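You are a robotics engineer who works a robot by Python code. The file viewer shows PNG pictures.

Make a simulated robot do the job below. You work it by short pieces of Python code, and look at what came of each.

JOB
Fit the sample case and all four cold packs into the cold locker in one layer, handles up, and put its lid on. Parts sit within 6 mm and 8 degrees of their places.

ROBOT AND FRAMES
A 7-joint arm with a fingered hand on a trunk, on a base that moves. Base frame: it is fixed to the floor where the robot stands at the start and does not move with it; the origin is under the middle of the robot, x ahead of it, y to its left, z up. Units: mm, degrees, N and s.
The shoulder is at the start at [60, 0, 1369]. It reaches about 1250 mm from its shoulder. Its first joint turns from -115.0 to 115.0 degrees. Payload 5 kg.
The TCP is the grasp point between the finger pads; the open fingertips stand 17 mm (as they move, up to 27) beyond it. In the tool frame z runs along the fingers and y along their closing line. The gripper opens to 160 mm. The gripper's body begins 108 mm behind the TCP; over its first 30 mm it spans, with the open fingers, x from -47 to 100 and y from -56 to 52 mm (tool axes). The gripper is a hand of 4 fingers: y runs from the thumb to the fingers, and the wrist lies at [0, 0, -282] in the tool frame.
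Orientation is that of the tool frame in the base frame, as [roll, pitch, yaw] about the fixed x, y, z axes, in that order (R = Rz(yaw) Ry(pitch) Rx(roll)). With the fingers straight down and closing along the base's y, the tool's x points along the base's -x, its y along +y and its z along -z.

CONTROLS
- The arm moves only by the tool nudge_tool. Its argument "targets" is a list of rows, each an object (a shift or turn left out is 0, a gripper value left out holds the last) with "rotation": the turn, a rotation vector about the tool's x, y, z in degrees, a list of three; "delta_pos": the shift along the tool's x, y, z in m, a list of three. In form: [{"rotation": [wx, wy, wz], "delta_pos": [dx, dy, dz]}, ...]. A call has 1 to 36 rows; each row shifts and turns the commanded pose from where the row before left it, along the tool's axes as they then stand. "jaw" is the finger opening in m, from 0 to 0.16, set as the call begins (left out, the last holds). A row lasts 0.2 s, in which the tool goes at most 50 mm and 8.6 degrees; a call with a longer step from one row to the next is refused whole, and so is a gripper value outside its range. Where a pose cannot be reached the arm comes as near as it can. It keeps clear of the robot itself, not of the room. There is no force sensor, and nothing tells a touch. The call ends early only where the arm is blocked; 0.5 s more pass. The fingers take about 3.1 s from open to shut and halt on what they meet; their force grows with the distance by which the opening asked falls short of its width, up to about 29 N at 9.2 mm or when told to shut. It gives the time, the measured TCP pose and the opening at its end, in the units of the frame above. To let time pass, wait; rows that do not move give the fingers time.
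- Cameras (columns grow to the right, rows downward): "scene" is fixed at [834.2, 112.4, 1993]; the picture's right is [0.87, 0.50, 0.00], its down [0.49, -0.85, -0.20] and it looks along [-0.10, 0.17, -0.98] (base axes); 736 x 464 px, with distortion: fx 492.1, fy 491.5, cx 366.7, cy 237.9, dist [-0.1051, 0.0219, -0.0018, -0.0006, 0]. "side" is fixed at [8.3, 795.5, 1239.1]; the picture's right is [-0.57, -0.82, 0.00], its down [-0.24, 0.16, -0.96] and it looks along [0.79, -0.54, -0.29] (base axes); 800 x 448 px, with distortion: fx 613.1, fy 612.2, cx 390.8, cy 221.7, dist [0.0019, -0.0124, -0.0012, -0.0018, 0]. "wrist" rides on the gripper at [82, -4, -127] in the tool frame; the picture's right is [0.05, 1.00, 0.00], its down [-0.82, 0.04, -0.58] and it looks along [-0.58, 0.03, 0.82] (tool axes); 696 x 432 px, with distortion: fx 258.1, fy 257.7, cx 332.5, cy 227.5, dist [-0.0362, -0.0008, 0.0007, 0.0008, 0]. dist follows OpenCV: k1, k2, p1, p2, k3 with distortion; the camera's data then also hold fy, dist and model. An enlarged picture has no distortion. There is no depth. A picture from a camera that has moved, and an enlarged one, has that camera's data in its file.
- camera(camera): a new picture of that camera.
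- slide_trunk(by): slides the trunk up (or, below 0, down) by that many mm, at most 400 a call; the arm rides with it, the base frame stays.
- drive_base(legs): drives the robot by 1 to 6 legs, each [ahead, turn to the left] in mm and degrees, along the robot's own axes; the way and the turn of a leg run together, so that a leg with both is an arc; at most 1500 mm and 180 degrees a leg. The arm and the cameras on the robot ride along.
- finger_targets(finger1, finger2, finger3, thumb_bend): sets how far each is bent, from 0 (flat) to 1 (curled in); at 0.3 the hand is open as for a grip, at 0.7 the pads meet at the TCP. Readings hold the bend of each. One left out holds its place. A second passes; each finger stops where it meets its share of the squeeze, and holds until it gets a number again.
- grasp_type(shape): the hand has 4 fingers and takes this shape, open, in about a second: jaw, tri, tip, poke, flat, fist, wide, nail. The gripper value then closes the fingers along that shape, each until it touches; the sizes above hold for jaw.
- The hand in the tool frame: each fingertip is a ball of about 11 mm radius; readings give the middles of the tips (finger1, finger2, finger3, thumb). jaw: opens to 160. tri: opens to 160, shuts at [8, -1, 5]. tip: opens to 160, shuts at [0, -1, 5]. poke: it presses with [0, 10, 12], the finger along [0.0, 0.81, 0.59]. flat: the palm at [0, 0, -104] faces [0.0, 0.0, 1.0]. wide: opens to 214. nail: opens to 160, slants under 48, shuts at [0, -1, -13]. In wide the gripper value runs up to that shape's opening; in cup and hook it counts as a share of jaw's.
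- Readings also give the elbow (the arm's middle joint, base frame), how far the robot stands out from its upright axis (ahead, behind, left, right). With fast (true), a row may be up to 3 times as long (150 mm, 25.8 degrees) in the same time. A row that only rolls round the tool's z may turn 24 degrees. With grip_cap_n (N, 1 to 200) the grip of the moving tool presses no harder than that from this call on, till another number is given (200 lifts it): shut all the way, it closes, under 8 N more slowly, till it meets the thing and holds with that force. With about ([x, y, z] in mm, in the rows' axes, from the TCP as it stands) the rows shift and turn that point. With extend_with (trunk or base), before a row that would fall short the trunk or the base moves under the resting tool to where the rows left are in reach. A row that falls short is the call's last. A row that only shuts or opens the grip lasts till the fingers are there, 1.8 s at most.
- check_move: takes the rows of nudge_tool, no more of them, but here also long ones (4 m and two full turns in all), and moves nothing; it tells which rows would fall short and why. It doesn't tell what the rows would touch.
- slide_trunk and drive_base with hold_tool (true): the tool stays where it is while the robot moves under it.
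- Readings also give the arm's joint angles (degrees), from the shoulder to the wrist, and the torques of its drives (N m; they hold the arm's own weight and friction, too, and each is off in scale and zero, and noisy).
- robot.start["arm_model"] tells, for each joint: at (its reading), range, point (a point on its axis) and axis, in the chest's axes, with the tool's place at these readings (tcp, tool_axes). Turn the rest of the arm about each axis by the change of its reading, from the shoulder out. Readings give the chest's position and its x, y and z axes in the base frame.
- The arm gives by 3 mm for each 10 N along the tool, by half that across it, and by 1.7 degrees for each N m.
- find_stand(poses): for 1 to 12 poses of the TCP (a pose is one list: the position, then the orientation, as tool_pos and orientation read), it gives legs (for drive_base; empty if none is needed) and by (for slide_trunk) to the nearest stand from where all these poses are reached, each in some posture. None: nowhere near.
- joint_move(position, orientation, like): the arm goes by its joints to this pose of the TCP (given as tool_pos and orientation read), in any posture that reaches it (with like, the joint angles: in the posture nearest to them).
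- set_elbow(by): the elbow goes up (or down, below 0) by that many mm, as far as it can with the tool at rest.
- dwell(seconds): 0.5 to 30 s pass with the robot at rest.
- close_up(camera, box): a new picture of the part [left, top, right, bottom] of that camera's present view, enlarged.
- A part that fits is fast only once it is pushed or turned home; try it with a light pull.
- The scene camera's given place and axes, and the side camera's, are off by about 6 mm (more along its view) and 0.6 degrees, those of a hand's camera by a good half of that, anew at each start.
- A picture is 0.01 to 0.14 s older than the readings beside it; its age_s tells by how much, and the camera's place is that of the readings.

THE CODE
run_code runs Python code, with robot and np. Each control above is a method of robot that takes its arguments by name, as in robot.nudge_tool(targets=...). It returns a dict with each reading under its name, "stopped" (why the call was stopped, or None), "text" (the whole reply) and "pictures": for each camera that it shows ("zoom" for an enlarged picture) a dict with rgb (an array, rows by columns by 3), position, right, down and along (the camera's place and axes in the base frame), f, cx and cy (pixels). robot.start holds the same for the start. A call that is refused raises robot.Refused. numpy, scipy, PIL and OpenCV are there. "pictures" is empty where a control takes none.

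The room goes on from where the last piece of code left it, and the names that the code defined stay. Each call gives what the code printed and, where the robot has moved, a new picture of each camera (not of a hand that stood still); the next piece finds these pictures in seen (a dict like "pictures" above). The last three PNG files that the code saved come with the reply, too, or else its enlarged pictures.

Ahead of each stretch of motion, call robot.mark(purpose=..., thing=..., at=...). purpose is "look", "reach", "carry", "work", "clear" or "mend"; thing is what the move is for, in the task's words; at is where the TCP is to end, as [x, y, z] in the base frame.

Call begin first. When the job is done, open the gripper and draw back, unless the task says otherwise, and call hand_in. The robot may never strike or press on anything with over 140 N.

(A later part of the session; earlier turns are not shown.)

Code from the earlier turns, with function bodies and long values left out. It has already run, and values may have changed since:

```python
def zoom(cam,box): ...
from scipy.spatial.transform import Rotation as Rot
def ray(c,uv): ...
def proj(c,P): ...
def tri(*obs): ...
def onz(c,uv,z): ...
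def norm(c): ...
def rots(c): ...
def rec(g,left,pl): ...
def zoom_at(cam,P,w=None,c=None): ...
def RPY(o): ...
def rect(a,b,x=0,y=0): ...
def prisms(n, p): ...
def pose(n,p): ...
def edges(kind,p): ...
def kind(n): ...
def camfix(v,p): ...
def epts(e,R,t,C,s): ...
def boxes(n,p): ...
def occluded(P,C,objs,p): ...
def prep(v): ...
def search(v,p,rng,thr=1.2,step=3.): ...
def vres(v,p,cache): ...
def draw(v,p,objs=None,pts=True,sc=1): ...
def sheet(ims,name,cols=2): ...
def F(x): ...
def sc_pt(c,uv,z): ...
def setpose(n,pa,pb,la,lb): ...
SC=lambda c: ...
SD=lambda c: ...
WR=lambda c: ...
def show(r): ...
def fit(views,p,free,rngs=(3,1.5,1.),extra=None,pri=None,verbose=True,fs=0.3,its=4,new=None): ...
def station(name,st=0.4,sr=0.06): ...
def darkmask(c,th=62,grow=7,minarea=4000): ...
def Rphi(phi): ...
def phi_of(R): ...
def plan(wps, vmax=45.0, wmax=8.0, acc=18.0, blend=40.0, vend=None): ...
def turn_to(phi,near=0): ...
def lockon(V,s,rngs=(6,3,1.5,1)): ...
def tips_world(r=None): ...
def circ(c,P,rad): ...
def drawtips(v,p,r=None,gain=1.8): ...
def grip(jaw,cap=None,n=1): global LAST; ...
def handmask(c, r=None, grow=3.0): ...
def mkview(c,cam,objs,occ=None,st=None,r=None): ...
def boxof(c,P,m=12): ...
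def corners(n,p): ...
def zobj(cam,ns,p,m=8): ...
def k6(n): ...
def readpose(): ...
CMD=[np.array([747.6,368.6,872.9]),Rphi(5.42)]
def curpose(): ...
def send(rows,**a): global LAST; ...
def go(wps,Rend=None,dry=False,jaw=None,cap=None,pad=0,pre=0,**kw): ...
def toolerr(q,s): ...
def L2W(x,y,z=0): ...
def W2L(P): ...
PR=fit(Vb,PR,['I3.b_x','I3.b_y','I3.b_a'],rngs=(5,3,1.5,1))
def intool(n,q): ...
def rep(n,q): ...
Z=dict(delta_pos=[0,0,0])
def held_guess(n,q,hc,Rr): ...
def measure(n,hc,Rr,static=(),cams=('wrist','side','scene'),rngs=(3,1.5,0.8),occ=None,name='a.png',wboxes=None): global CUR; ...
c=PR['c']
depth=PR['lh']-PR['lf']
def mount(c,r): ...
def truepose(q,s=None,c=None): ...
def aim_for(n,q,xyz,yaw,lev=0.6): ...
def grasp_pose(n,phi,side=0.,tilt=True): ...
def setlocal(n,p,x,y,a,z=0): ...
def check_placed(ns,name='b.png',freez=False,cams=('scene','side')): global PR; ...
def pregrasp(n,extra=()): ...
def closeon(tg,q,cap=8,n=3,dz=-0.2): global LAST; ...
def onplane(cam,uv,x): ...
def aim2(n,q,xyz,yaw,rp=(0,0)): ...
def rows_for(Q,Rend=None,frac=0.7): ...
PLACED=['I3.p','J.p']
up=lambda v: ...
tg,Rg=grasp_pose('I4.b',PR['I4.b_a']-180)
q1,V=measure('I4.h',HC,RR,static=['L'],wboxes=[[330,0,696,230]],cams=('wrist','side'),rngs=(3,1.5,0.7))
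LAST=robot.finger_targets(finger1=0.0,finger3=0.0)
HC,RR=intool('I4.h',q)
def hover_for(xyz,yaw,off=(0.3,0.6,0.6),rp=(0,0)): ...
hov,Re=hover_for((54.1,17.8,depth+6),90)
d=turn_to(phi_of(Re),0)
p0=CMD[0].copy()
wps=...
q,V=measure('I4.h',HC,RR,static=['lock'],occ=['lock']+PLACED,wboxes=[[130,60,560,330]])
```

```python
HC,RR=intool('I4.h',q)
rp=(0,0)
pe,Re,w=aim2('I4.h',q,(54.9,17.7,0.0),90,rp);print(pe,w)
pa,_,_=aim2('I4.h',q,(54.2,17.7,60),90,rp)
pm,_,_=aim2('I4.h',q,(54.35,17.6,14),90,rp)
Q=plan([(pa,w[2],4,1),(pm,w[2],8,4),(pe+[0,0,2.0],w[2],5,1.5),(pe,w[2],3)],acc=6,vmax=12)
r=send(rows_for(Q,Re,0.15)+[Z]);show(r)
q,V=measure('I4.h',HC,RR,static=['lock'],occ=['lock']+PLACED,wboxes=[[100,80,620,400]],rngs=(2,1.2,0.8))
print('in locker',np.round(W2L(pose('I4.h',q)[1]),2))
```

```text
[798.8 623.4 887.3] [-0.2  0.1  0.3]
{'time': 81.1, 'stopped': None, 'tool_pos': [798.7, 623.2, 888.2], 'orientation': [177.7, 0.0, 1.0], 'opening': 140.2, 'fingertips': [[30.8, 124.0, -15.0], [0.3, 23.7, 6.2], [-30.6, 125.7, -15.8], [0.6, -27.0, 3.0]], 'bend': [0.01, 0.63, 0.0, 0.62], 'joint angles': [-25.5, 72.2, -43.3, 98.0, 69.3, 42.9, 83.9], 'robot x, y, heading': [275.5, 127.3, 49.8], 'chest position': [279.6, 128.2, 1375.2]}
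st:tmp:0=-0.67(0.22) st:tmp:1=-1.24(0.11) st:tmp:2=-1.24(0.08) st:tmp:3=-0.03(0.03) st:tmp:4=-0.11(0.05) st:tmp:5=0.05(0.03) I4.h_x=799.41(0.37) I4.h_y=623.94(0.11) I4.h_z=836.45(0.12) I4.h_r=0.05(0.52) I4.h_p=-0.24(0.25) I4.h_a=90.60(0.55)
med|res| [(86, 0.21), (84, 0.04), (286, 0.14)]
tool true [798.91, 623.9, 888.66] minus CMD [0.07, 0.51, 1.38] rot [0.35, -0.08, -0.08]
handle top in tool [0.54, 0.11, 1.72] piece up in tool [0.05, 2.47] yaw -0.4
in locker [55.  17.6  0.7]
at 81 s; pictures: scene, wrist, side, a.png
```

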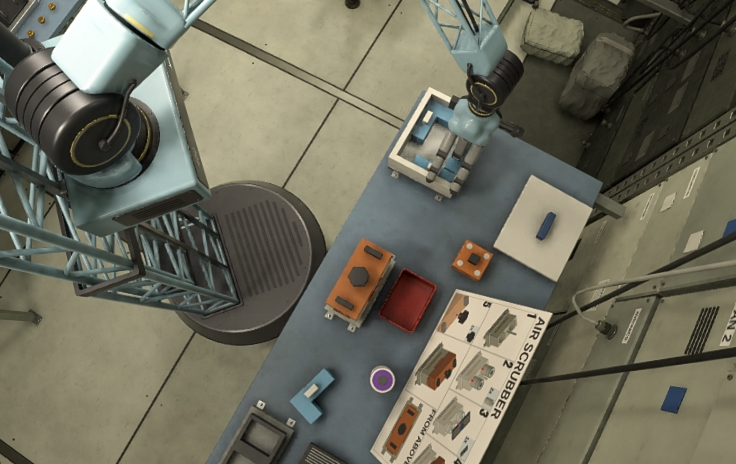

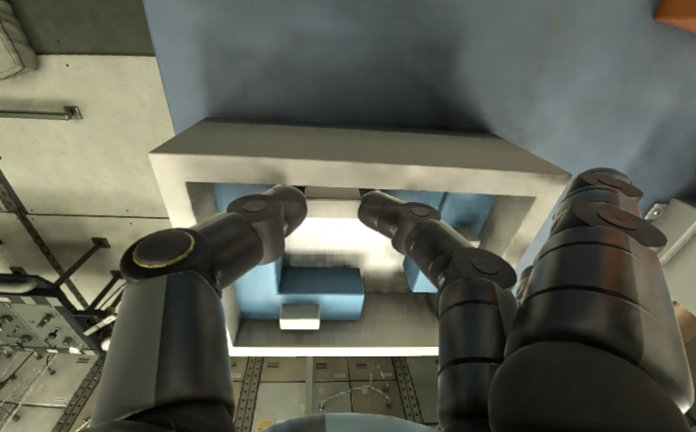

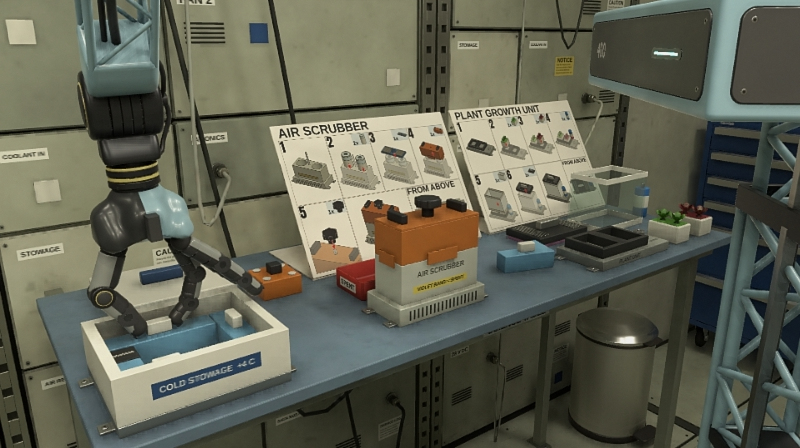

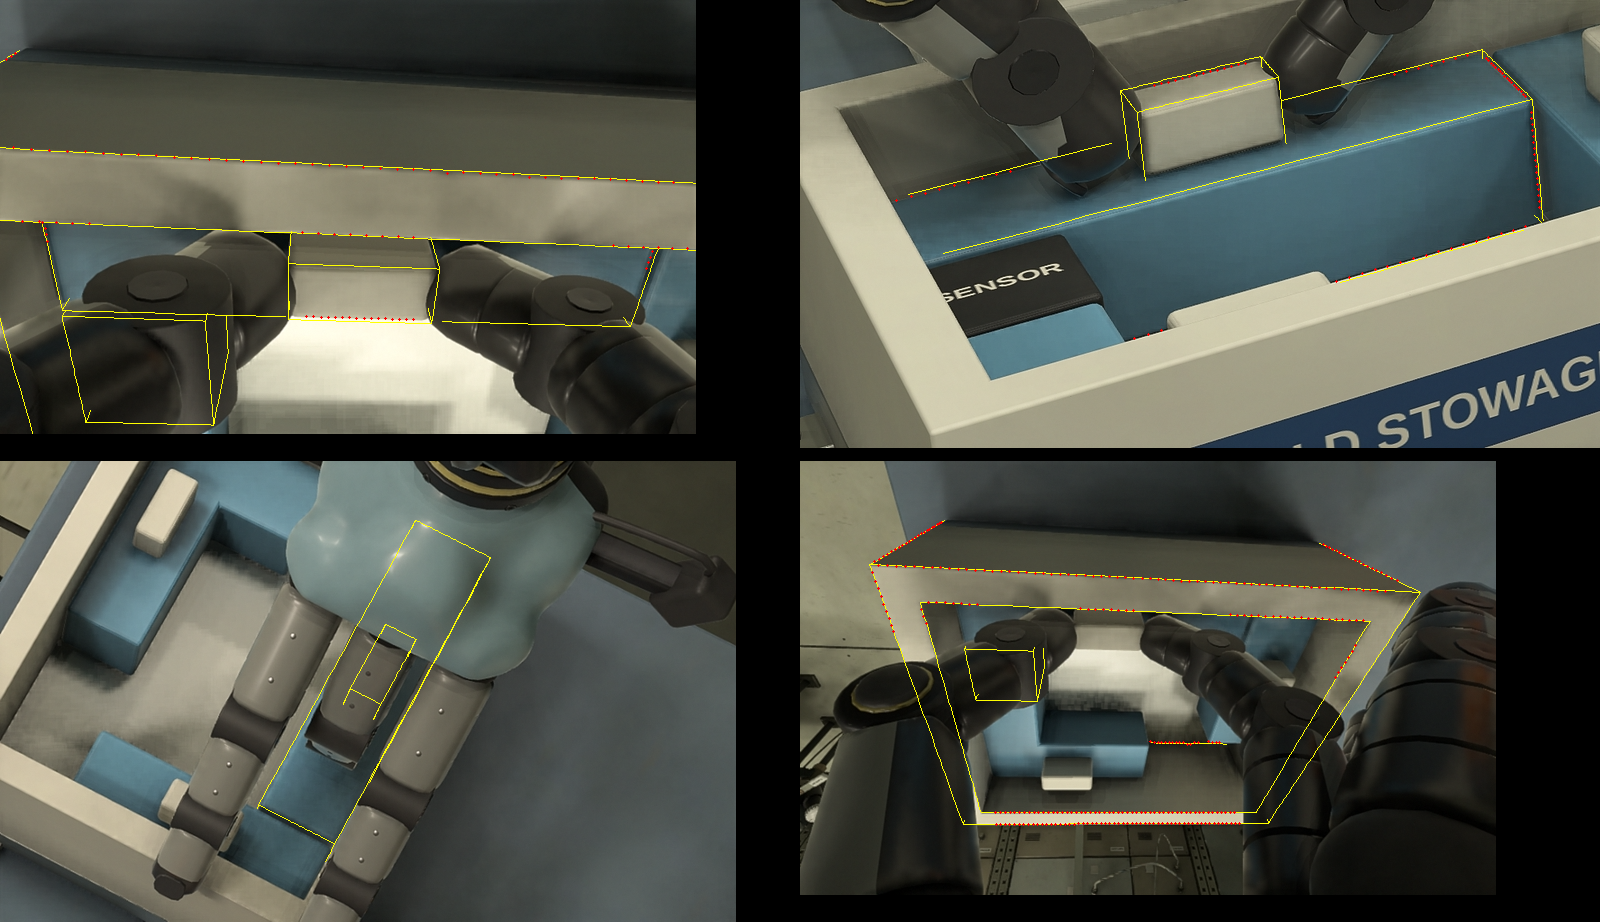

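```python
robot.mark(purpose='clear',thing='long cold pack',at=(CMD[0]+[0,0,45]).round(1).tolist())
LAST=robot.finger_targets(finger2=0.595,thumb_bend=0.595);show(LAST)
OFF=np.array([-1.0,-0.2,-0.5])
tg,Rg=grasp_pose('L',90+PR['L_a'],side=2.8);print(tg)
t_=tg-OFF+[0,0,1.0];d=turn_to(90+PR['L_a'],160);p0=CMD[0].copy();print(d)
wps=[(p0+[0,0,26],0,14,6),(p0+[0,-12,75],d*0.05,35,25),([790,440,1052],d*0.32,48,45),([777,-10,1052],d*0.97,48,35),([t_[0],t_[1],990],d,36,25),(t_+[0,0,10],d,28,5),(t_,d,7)]
Q=go(wps,Rg,acc=14,vmax=48,dry=True)
```

```text
{'time': 82.2, 'stopped': None, 'tool_pos': [798.7, 623.2, 888.4], 'orientation': [177.7, -0.1, 1.0], 'opening': 147.8, 'fingertips': [[30.8, 124.0, -15.0], [-0.1, 32.5, 5.6], [-30.6, 125.7, -15.8], [-0.3, -34.4, 4.2]], 'bend': [0.01, 0.59, 0.0, 0.59], 'joint angles': [-25.5, 72.2, -43.3, 98.1, 69.3, 42.8, 83.9], 'robot x, y, heading': [275.5, 127.3, 49.8], 'chest position': [279.4, 128.1, 1375.2]}
[774.6 -50.4 873.7]
162.27556814542442
[[ 798.8  623.4  887.3    0. ]
 [ 798.8  623.4  894.2    0. ]
 [ 798.8  623.4  908.1    0. ]
 [ 798.8  619.5  929.2    2.6]
 [ 798.6  607.6  958.8    8.5]
 [ 797.2  579.7  978.8   16.2]
 [ 795.6  548.7  995.1   24.1]
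 [ 794.   517.7 1011.3   32.1]
 [ 792.4  486.7 1027.6   40. ]
 [ 790.9  455.3 1041.8   47.9]
 [ 789.6  422.9 1049.9   55.9]
 [ 788.5  389.4 1052.    63.8]
 [ 787.6  355.5 1052.    71.7]
 [ 786.6  321.7 1052.    79.7]
 [ 785.6  287.9 1052.    87.6]
 [ 784.6  254.  1052.    95.5]
 [ 783.6  220.2 1052.   103.5]
 [ 782.7  186.3 1052.   111.4]
 [ 781.7  152.5 1052.   119.3]
 [ 780.7  118.7 1052.   127.3]
 [ 779.7   84.8 1052.   135.2]
 [ 778.8   51.  1052.   143.1]
 [ 777.8   17.  1051.6  151. ]
 [ 776.7  -17.7 1036.2  158.1]
 [ 776.   -39.1 1006.9  160.9]
 [ 775.6  -49.4  976.6  162.2]
 [ 775.6  -50.2  948.5  162.3]
 [ 775.6  -50.2  920.8  162.3]
 [ 775.6  -50.2  894.6  162.3]
 [ 775.6  -50.2  880.4  162.3]
 [ 775.6  -50.2  875.2  162.3]]
every row is in reach
fingertips at the last pose, as now bent (base frame): [[780.0, 76.0, 894.0], [783.0, -19.0, 869.0], [838.0, 61.0, 895.0], [764.0, -83.0, 869.0]]
at 82 s; pictures: scene, wrist, side
```

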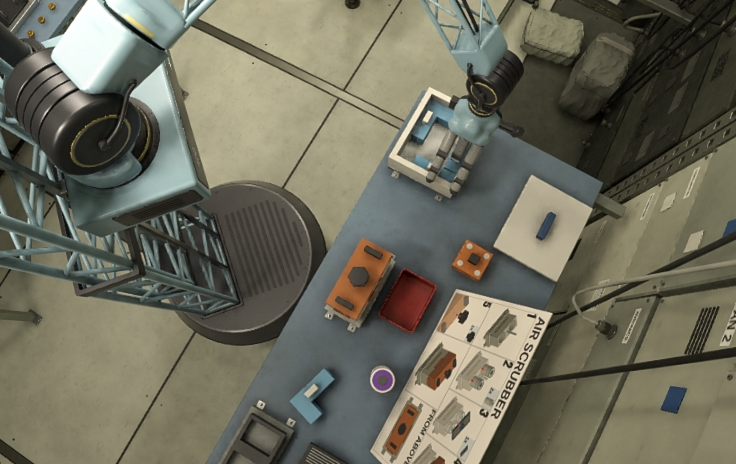

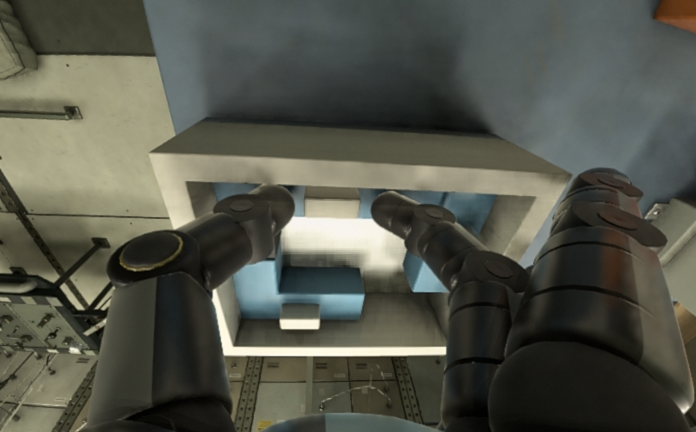

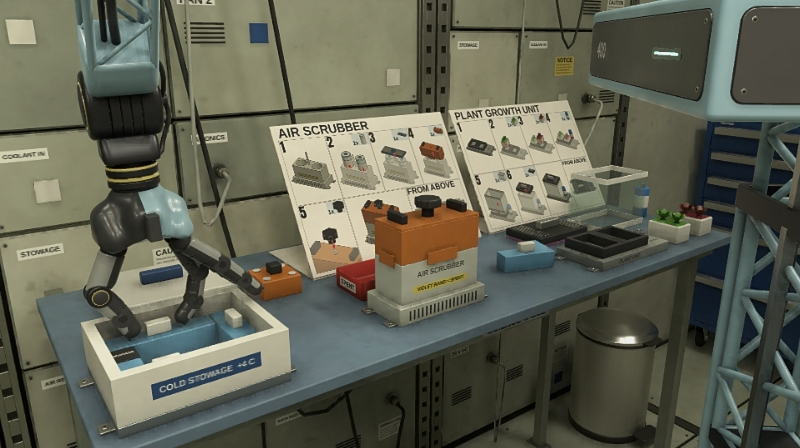

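```python
robot.mark(purpose='reach',thing='second L-shaped cold pack',at=tg.round(1).tolist())
r=go(wps,Rg,acc=14,vmax=48,pad=1,jaw=0.042)
CUR={c_:robot.camera(camera=c_)['pictures'][c_] for c_ in ('wrist','scene','side')}
setlocal('I4.p',PR,55,17.6,90,0.2);PLACED=['I3.p','J.p','I4.p']
q=check_placed(PLACED,cams=('side',))
q=pregrasp('L')
print('target',tg)
```

```text
rows 31 aim [775.6 -50.2 875.2] read-aim [-2.7 -0.  -2.1] rot [-0.0, -0.0, 0.05]
{'time': 88.6, 'stopped': None, 'tool_pos': [772.9, -50.2, 873.1], 'orientation': [177.8, 0.0, 163.4], 'opening': 41.2, 'fingertips': [[29.4, 123.0, -13.9], [0.4, 31.2, 6.1], [-29.7, 124.3, -13.8], [-0.2, -32.5, 4.3]], 'bend': [0.01, 0.59, 0.02, 0.6], 'joint angles': [77.3, 56.6, 0.3, 120.1, 26.1, 4.3, -126.9], 'robot x, y, heading': [275.5, 127.3, 49.8], 'chest position': [278.0, 129.3, 1374.2]}
I3.p_x=764.17(0.18) I3.p_y=533.36(0.06) I3.p_a=0.49(0.23) J.p_x=689.49(0.15) J.p_y=642.75(0.17) J.p_a=180.36(0.25) I4.p_x=798.84(0.11) I4.p_y=624.48(0.05) I4.p_a=90.74(0.17)
med|res| [(205, 0.05), (63, 0.05), (41, 0.04), (101, 0.05)]
I3.p in locker [19.12, -72.7, 0.2] yaw 0.05
J.p in locker [-54.73, 37.25, 0.2] yaw 179.92
I4.p in locker [54.48, 18.15, 0.2] yaw 90.30
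st:tmp:0=-0.22(0.21) st:tmp:1=-0.76(0.22) st:tmp:2=0.23(0.17) st:tmp:3=-0.02(0.07) st:tmp:4=-0.01(0.07) st:tmp:5=-0.02(0.07)
med|res| [(145, 0.04)]
tool true [772.36, -49.81, 874.33] minus CMD [-3.21, 0.39, -0.91] rot [-0.06, 0.11, 0.01]
handle top in tool [0.51, -0.31, 1.99] piece up in tool [0.09, 2.11] yaw -0.0
target [774.6 -50.4 873.7]
at 89 s; pictures: scene, wrist, side, b.png, a.png
```

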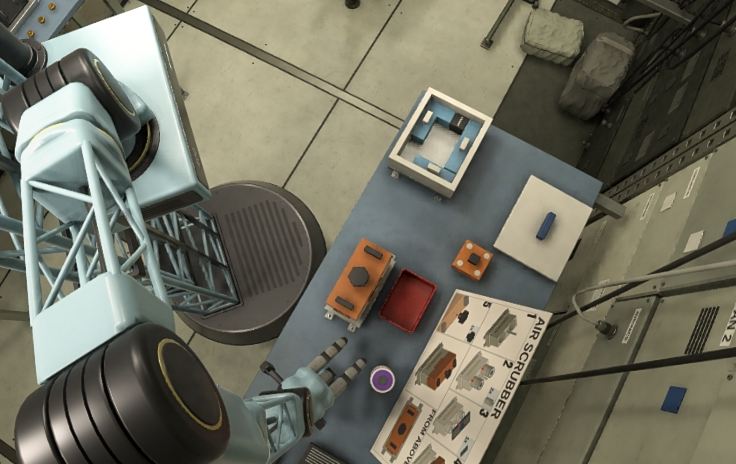

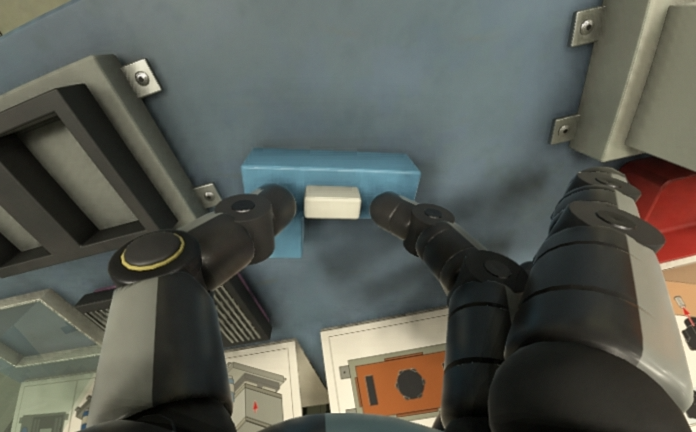

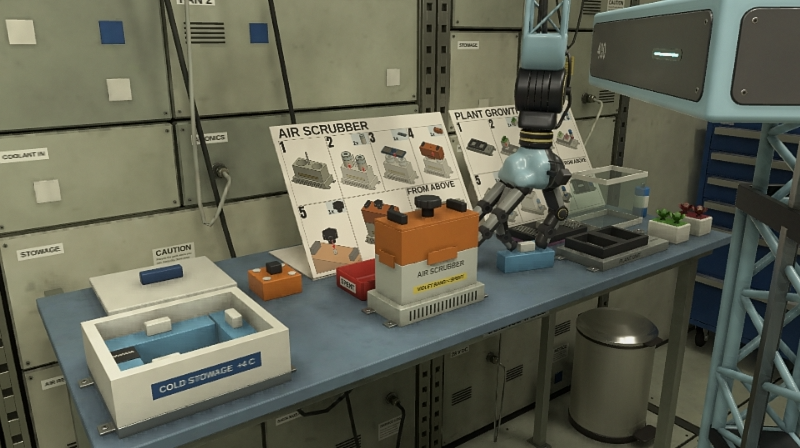

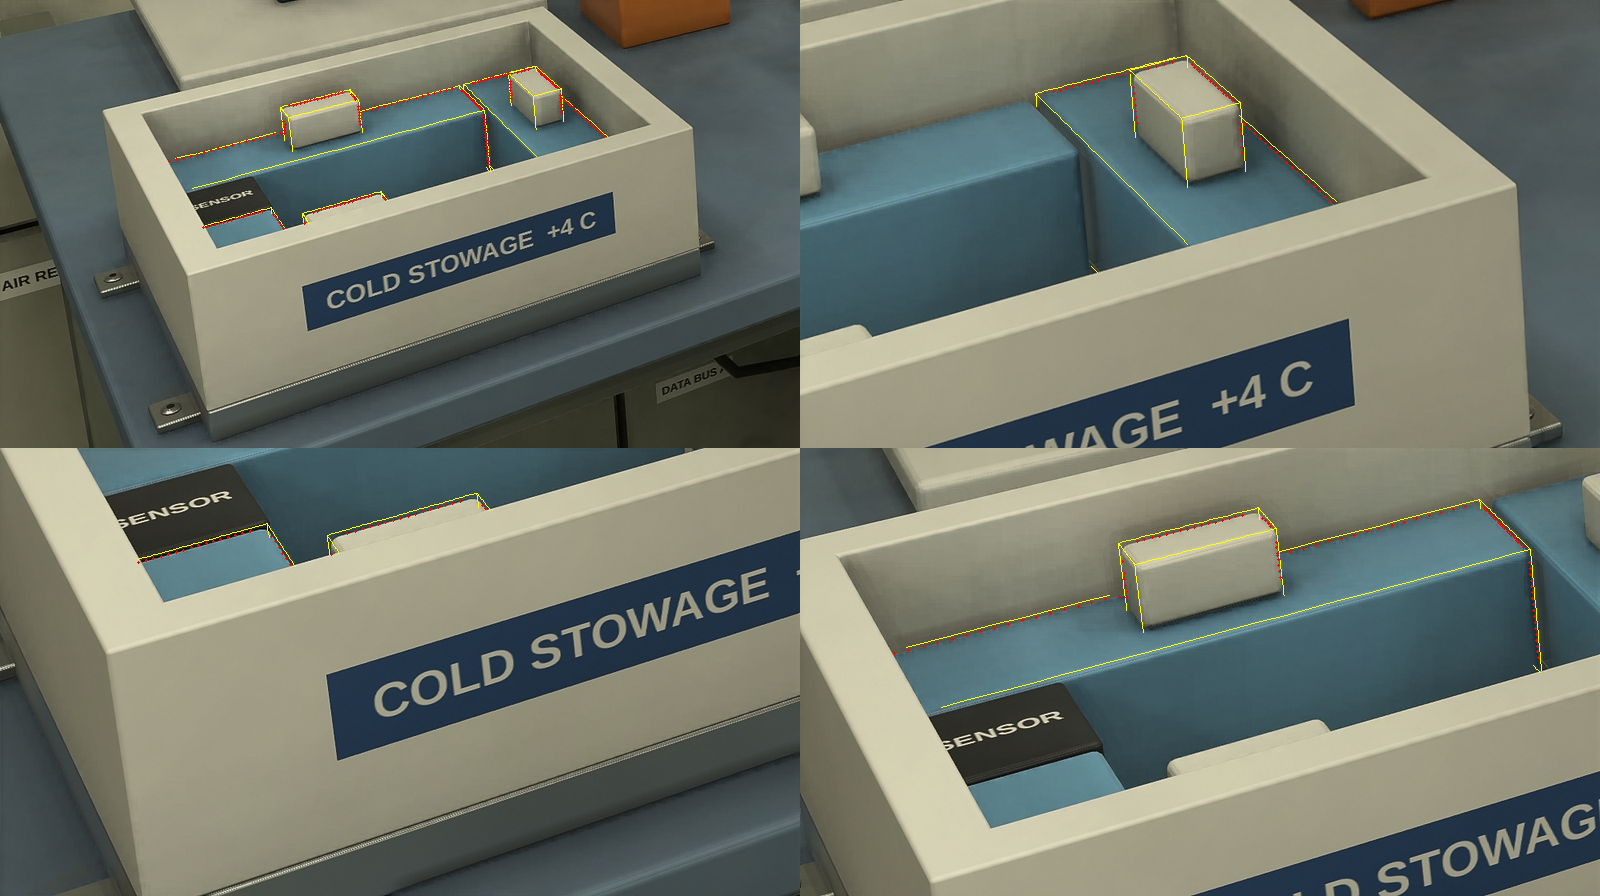

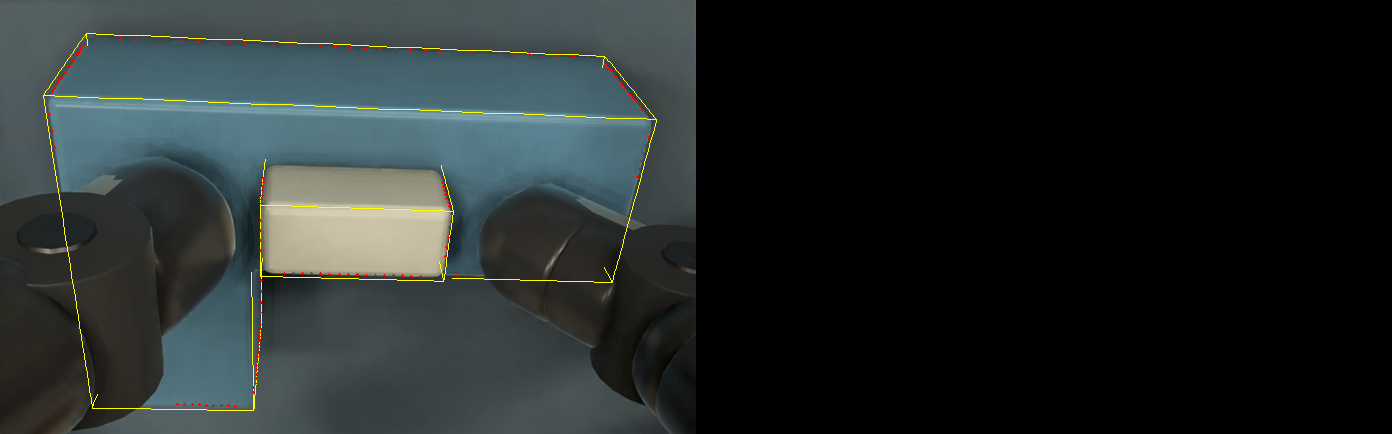

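```python
qp=check_placed(PLACED)
PR.update({k:qp[k] for n_ in PLACED for k in (n_+'_x',n_+'_y',n_+'_a')})
closeon(tg,q,n=2,dz=-0.5)
HC,RR=intool('L',q);HC=np.array([2.7,-0.6,1.4])
robot.mark(purpose='carry',thing='second L-shaped cold pack',at=L2W(-0.5*c,-c-2.8,53).round(1).tolist())
r=go([(CMD[0]+[0,0,10],0,6)],acc=6)
q,V=measure('L.h',HC,RR,static=[],cams=('wrist','side'),rngs=(3,1.5,0.7))
```

```text
I3.p_x=764.08(0.06) I3.p_y=533.36(0.04) I3.p_a=0.45(0.11) J.p_x=689.55(0.04) J.p_y=642.73(0.07) J.p_a=180.61(0.09) I4.p_x=798.95(0.04) I4.p_y=624.48(0.04) I4.p_a=90.58(0.06)
med|res| [(324, 0.15), (98, 0.09), (114, 0.08), (119, 0.1), (204, 0.04), (63, 0.03), (40, 0.11), (101, 0.06)]
I3.p in locker [19.03, -72.7, 0.2] yaw 0.01
J.p in locker [-54.67, 37.23, 0.2] yaw 180.17
I4.p in locker [54.59, 18.14, 0.2] yaw 90.15
corr [ 2.2 -0.6 -1.1]
{'time': 89.7, 'stopped': None, 'tool_pos': [775.4, -50.3, 873.8], 'orientation': [177.9, -0.1, 163.3], 'opening': 29.0, 'fingertips': [[29.7, 120.3, -10.8], [-0.2, 24.3, 5.4], [-29.8, 123.0, -12.0], [-0.3, -27.2, 3.9]], 'bend': [0.04, 0.63, 0.02, 0.62], 'joint angles': [77.0, 56.6, 0.1, 119.8, 26.1, 4.5, -126.7], 'robot x, y, heading': [275.5, 127.3, 49.8], 'chest position': [278.2, 129.1, 1374.0]}
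{'time': 90.6, 'stopped': None, 'tool_pos': [775.4, -50.3, 873.6], 'orientation': [177.8, -0.1, 163.4], 'opening': 121.4, 'fingertips': [[30.8, 106.7, -1.3], [0.2, 22.3, 5.6], [-30.3, 113.1, -5.0], [-0.3, -27.2, 3.9]], 'bend': [0.16, 0.64, 0.1, 0.62], 'joint angles': [77.1, 56.7, 0.1, 119.8, 26.1, 4.5, -126.7], 'robot x, y, heading': [275.5, 127.3, 49.8], 'chest position': [278.2, 129.1, 1374.1]}
rows 3 aim [777.8 -50.8 884.1] read-aim [-1.8 -0.7 -1.4] rot [0.29, -0.09, 0.15]
{'time': 91.6, 'stopped': None, 'tool_pos': [776.0, -51.5, 882.7], 'orientation': [177.5, 0.0, 163.5], 'opening': 121.2, 'fingertips': [[30.8, 106.7, -1.3], [0.2, 22.3, 5.6], [-30.3, 113.1, -5.0], [-0.3, -27.2, 3.9]], 'bend': [0.16, 0.64, 0.1, 0.62], 'joint angles': [77.1, 55.5, 0.0, 120.2, 25.8, 5.3, -126.5], 'robot x, y, heading': [275.5, 127.3, 49.8], 'chest position': [278.3, 129.0, 1374.1]}
st:tmp:0=-0.65(0.45) st:tmp:1=-1.14(0.40) st:tmp:2=0.60(0.52) st:tmp:3=0.03(0.08) st:tmp:4=-0.03(0.08) st:tmp:5=-0.02(0.08) L.h_x=771.08(0.48) L.h_y=-49.28(0.54) L.h_z=830.39(0.25) L.h_r=0.51(0.16) L.h_p=1.27(0.22) L.h_a=-16.59(0.14)
med|res| [(115, 0.03), (113, 0.14)]
tool true [775.29, -50.39, 882.37] minus CMD [-2.48, 0.4, -1.78] rot [0.19, 0.16, 0.11]
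handle top in tool [3.23, -0.64, 1.48] piece up in tool [-1.06, 1.83] yaw -0.09
at 92 s; pictures: scene, wrist, side, b.png, a.png
```

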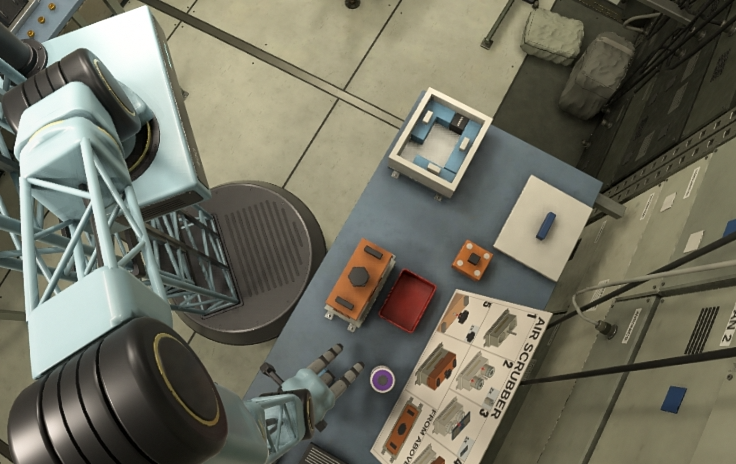

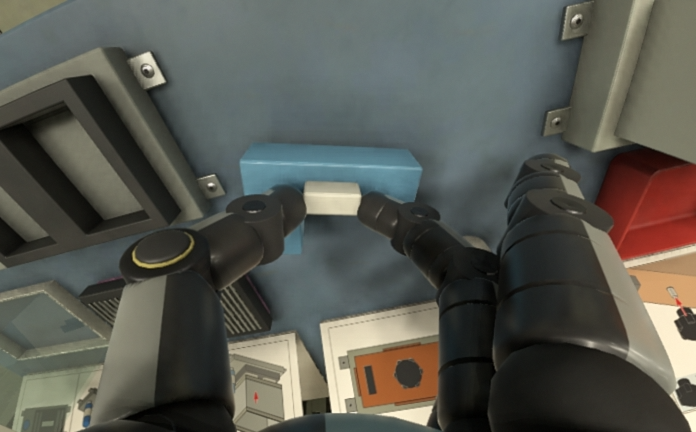

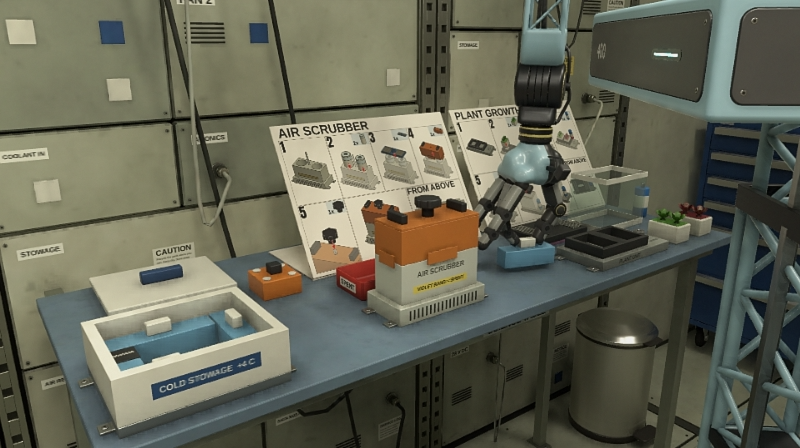

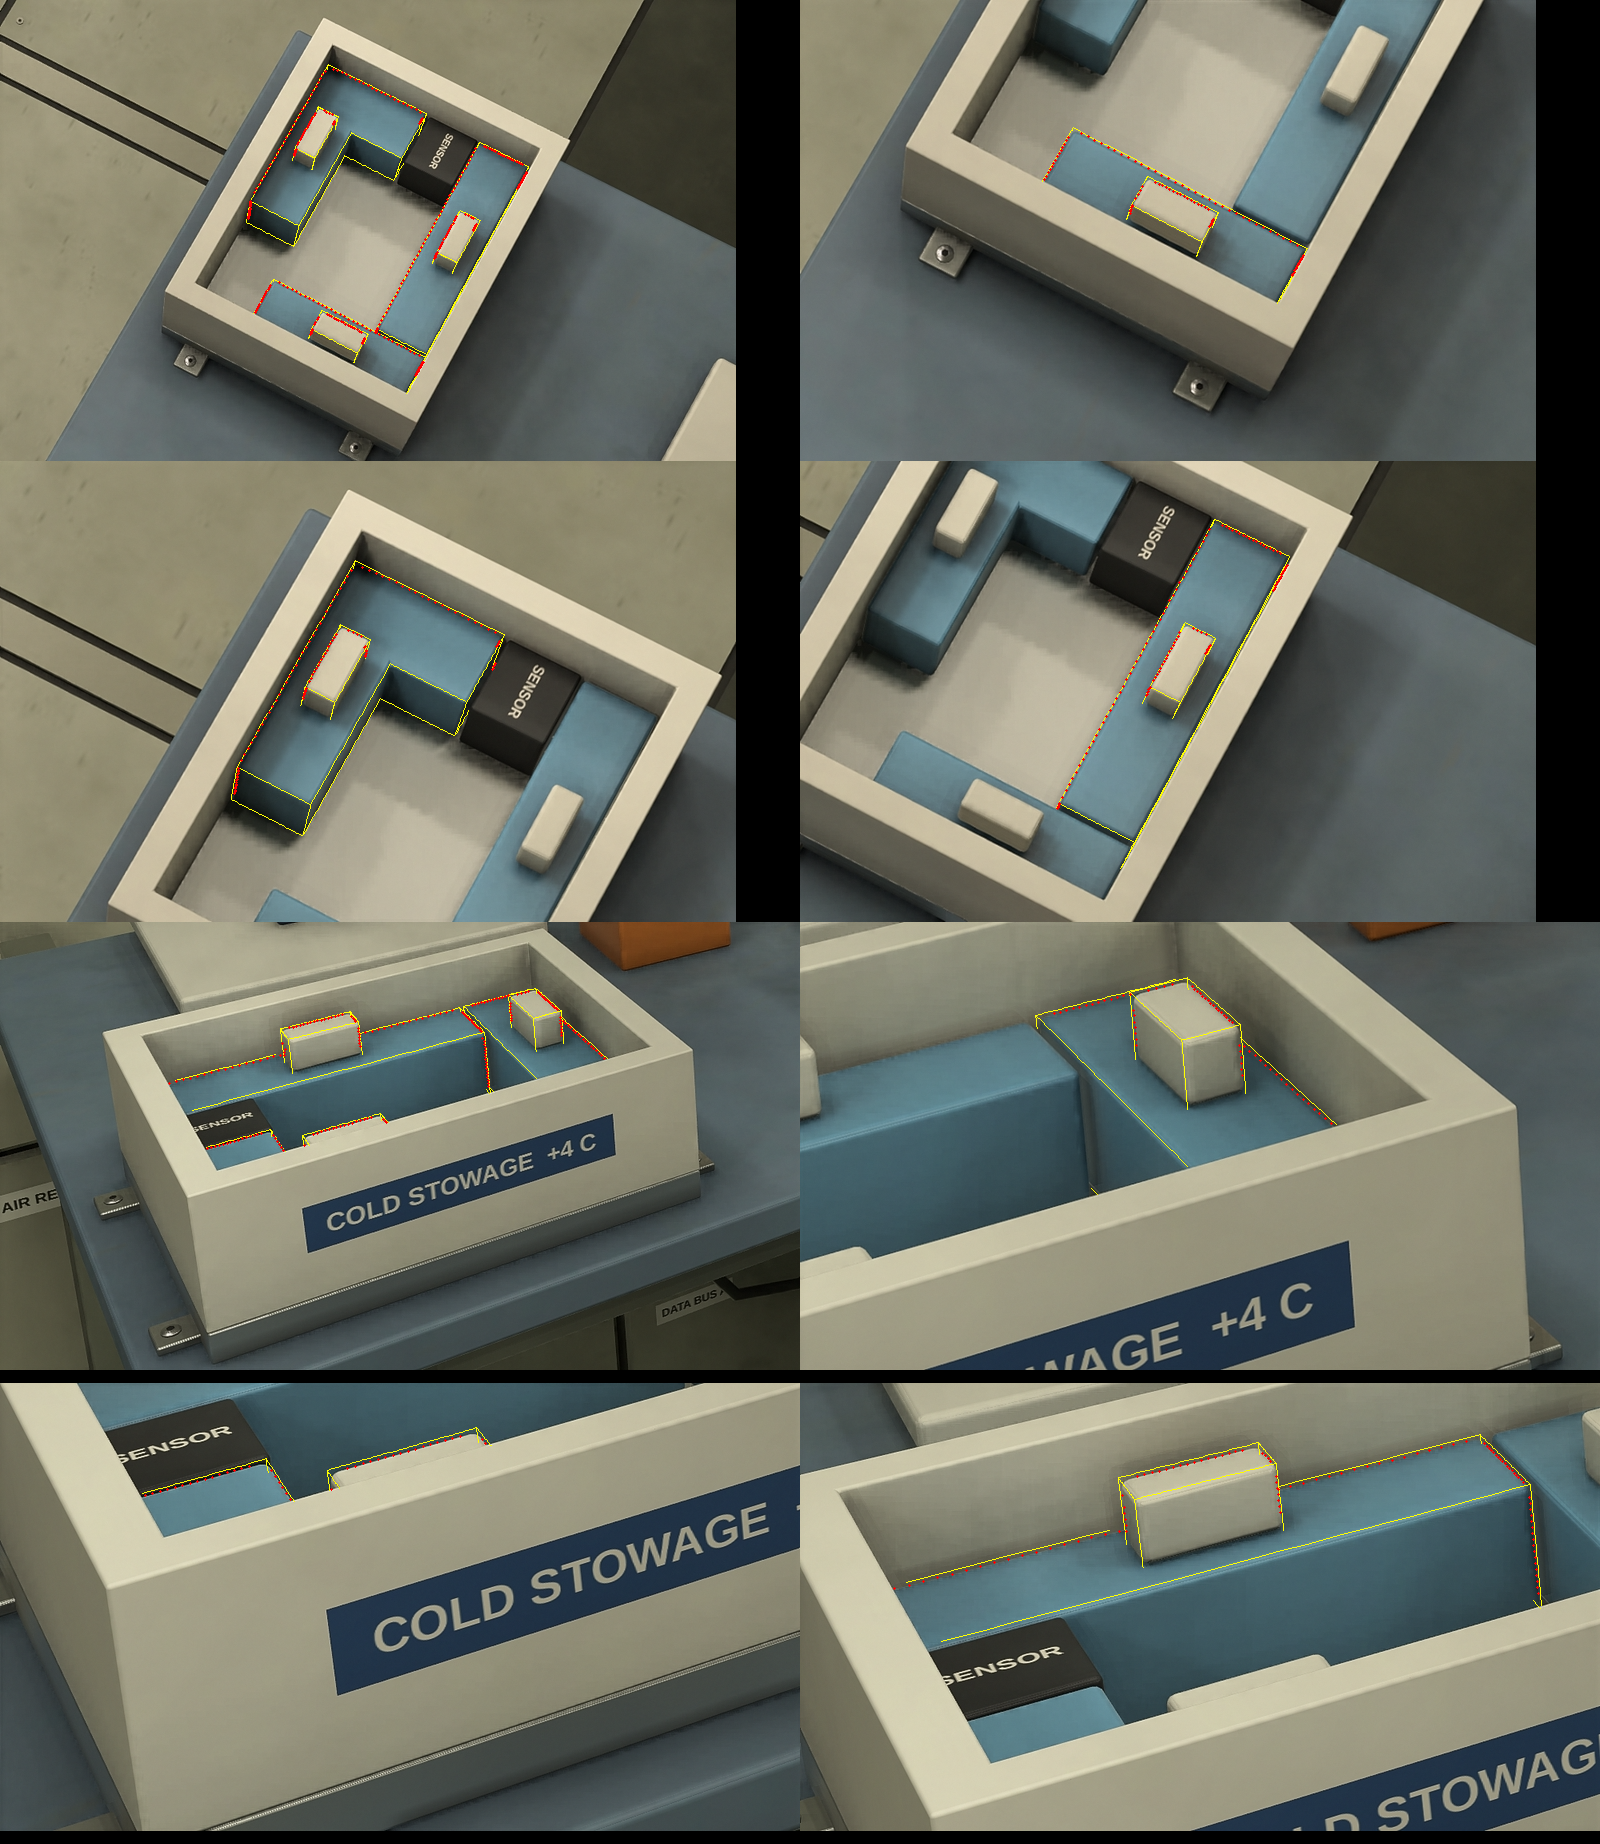

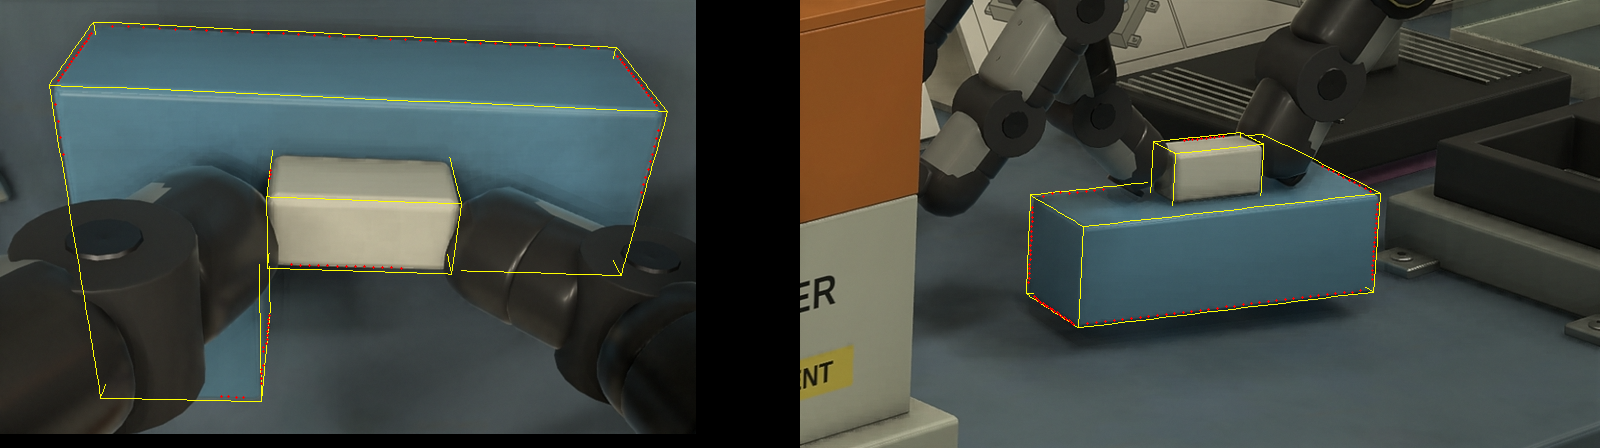

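```python
HC,RR=intool('L.h',q)
LAST=robot.finger_targets(finger1=0.0,finger3=0.0);show(LAST)
q,V=measure('L.h',HC,RR,static=[],cams=('wrist','side'),rngs=(2,1,0.7))
HC,RR=intool('L.h',q)
hov,Re=hover_for((-18.0,-35.9,depth+6),-90,off=(0.3,0.6,0.6),rp=(0.2,0.));print(hov,Rot.from_matrix(Re).as_euler('xyz',degrees=True))
d=turn_to(phi_of(Re),-70);p0=CMD[0].copy();print(d)
wps=[([p0[0],p0[1]+1,985],0,26,30),([773,10,1078],d*0.12,34,50),([745,350,1078],d*0.65,40,55),([hov[0],hov[1],985],d,36,22),(hov+[0,0,8],d,18,4),(hov,d,6)]
Q=go(wps,Re,acc=8,vmax=40,wmax=6,dry=True)
```

```text
{'time': 92.5, 'stopped': None, 'tool_pos': [775.9, -51.4, 882.6], 'orientation': [177.5, 0.0, 163.5], 'opening': 124.6, 'fingertips': [[29.8, 108.7, -2.4], [0.2, 22.3, 5.6], [-29.7, 106.6, 0.8], [-0.3, -27.2, 3.9]], 'bend': [0.14, 0.64, 0.16, 0.62], 'joint angles': [77.1, 55.6, 0.0, 120.2, 25.8, 5.3, -126.5], 'robot x, y, heading': [275.5, 127.3, 49.8], 'chest position': [278.3, 129.0, 1374.1]}
st:tmp:0=-0.63(0.45) st:tmp:1=-0.52(0.40) st:tmp:2=0.18(0.52) st:tmp:3=0.02(0.08) st:tmp:4=-0.03(0.08) st:tmp:5=-0.02(0.08) L.h_x=771.28(0.49) L.h_y=-49.32(0.54) L.h_z=831.04(0.25) L.h_r=0.56(0.15) L.h_p=1.29(0.22) L.h_a=-16.61(0.14)
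med|res| [(117, 0.04), (113, 0.12)]
tool true [775.54, -50.47, 882.96] minus CMD [-2.24, 0.32, -1.19] rot [0.19, 0.16, 0.1]
handle top in tool [3.26, -0.67, 1.42] piece up in tool [-1.09, 1.77] yaw -0.11
[726.9 566.1 952.2] [178.    1.1  90.5]
-72.80729950933548
[[ 777.8  -50.8  884.1    0. ]
 [ 777.8  -50.8  888.1    0. ]
 [ 777.8  -50.6  899.9    0. ]
 [ 777.8  -50.4  919.6    0. ]
 [ 777.8  -50.2  945.1    0. ]
 [ 777.7  -48.7  971.5   -0.2]
 [ 776.9  -39.4 1000.    -1.5]
 [ 775.5  -21.9 1028.4   -4.1]
 [ 773.9   -0.9 1055.4   -7. ]
 [ 771.3   30.3 1073.7  -10.9]
 [ 768.2   68.7 1078.   -15.4]
 [ 764.9  108.2 1078.   -19.9]
 [ 761.7  147.8 1078.   -24.4]
 [ 758.4  187.4 1078.   -28.9]
 [ 755.1  226.9 1078.   -33.4]
 [ 751.9  266.5 1078.   -37.8]
 [ 748.6  306.  1077.8  -42.3]
 [ 745.5  344.2 1073.5  -46.7]
 [ 742.5  380.  1064.1  -50.9]
 [ 739.7  413.3 1050.7  -54.8]
 [ 737.   446.  1036.7  -58.7]
 [ 734.2  478.8 1022.6  -62.5]
 [ 731.5  511.5 1008.5  -66.4]
 [ 729.   541.7  995.5  -69.9]
 [ 727.2  562.7  982.1  -72.4]
 [ 726.9  566.1  965.4  -72.8]
 [ 726.9  566.1  955.9  -72.8]
 [ 726.9  566.1  952.2  -72.8]]
every row is in reach
fingertips at the last pose, as now bent (base frame): [[835.0, 597.0, 958.0], [749.0, 566.0, 947.0], [832.0, 537.0, 957.0], [699.0, 566.0, 948.0]]
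at 93 s; pictures: scene, wrist, side, a.png
```

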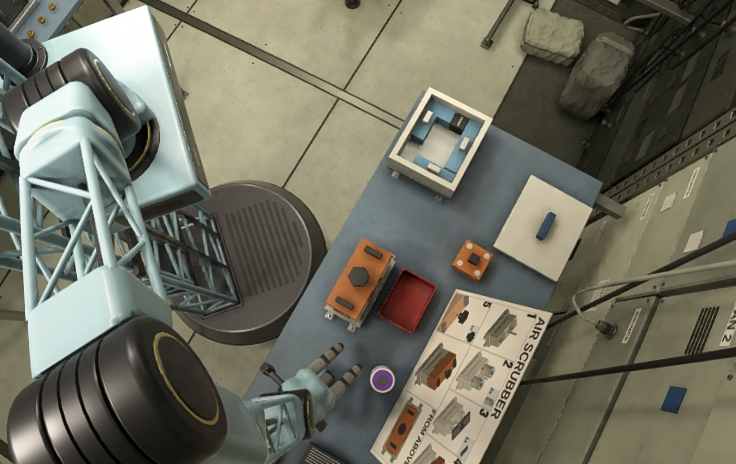

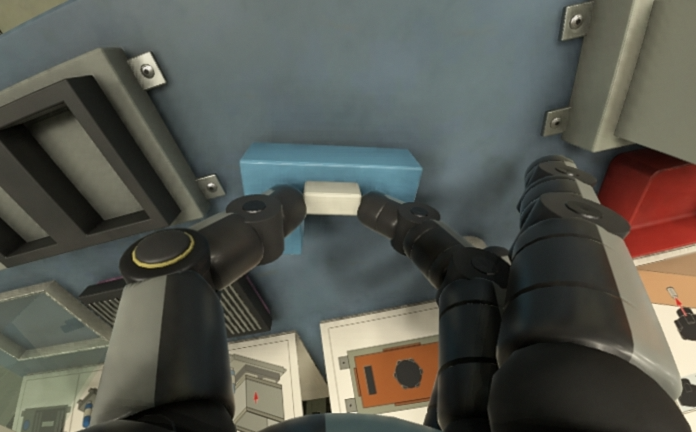

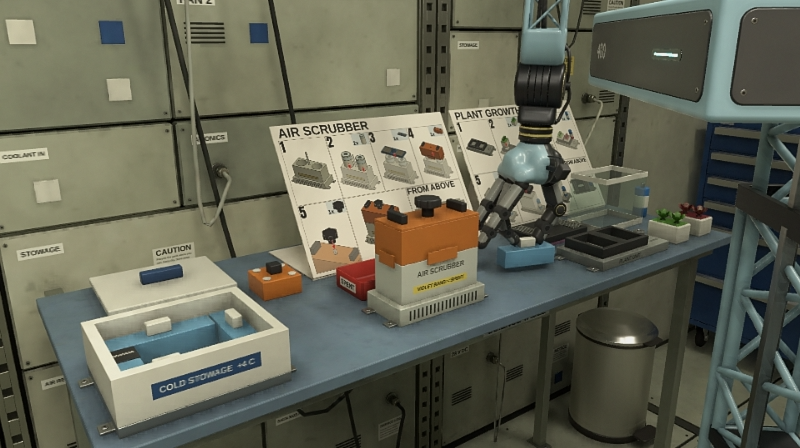

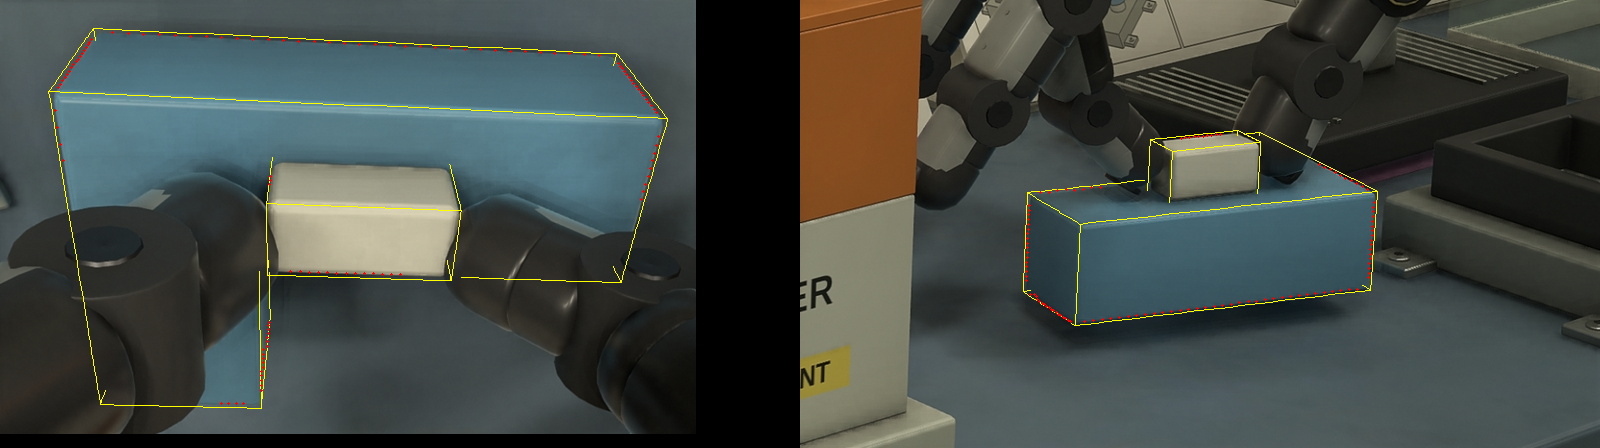

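```python
for i in range(2):
    LAST=robot.finger_targets(finger1=0.0,finger3=0.0);show(LAST)
    if max(LAST['bend'][0],LAST['bend'][2])<=0.06: break
print(LAST['text'])
q,V=measure('L.h',HC,RR,static=[],cams=('wrist','side'),rngs=(2,1,0.7))
```

```text
{'time': 93.4, 'stopped': None, 'tool_pos': [775.9, -51.5, 882.6], 'orientation': [177.5, 0.0, 163.5], 'opening': 126.9, 'fingertips': [[30.0, 110.7, -3.6], [0.2, 22.3, 5.6], [-29.9, 111.2, -4.0], [-0.3, -27.2, 3.9]], 'bend': [0.12, 0.64, 0.12, 0.62], 'joint angles': [77.1, 55.6, 0.0, 120.2, 25.8, 5.3, -126.5], 'robot x, y, heading': [275.5, 127.3, 49.8], 'chest position': [278.3, 129.0, 1374.1]}
{'time': 94.3, 'stopped': None, 'tool_pos': [775.9, -51.5, 882.6], 'orientation': [177.5, 0.0, 163.5], 'opening': 126.0, 'fingertips': [[30.3, 109.4, -2.9], [0.2, 22.3, 5.6], [-30.1, 109.1, -3.0], [-0.3, -27.2, 3.9]], 'bend': [0.13, 0.64, 0.13, 0.62], 'joint angles': [77.1, 55.6, 0.0, 120.2, 25.8, 5.3, -126.5], 'robot x, y, heading': [275.5, 127.3, 49.8], 'chest position': [278.3, 129.0, 1374.1]}
time: 94.3
tool_pos: [775.9, -51.5, 882.6]
orientation: [177.5, 0.0, 163.5]
opening: 126.0
shape: fingers
bend: [0.13, 0.64, 0.13, 0.62]
fingertips: [[30.3, 109.4, -2.9], [0.2, 22.3, 5.6], [-30.1, 109.1, -3.0], [-0.3, -27.2, 3.9]]
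joint angles: [77.1, 55.6, 0.0, 120.2, 25.8, 5.3, -126.5]
joint torques: [-0.86, -39.73, 1.11, -3.07, 0.17, -0.02, -0.01]
elbow: [706.1, -29.3, 1616.7]
trunk travel left (down, up): [-724.0, 266.0]
robot x, y, heading: [275.5, 127.3, 49.8]
stands out: [315.0, 310.0, 350.0, 554.0]
chest position: [278.3, 129.0, 1374.1]
chest axes: [[0.647, 0.7625, 0.0], [-0.7625, 0.647, 0.0003], [0.0002, -0.0001, 1.0]]
st:tmp:0=-0.62(0.45) st:tmp:1=-0.56(0.40) st:tmp:2=0.19(0.52) st:tmp:3=0.02(0.08) st:tmp:4=-0.03(0.08) st:tmp:5=-0.01(0.08) L.h_x=771.26(0.49) L.h_y=-49.31(0.54) L.h_z=831.00(0.25) L.h_r=0.55(0.16) L.h_p=1.31(0.23) L.h_a=-16.61(0.14)
med|res| [(117, 0.04), (112, 0.12)]
tool true [775.52, -50.45, 882.93] minus CMD [-2.26, 0.34, -1.22] rot [0.19, 0.16, 0.1]
handle top in tool [3.25, -0.66, 1.43] piece up in tool [-1.1, 1.78] yaw -0.11
at 94 s; pictures: scene, wrist, side, a.png
```

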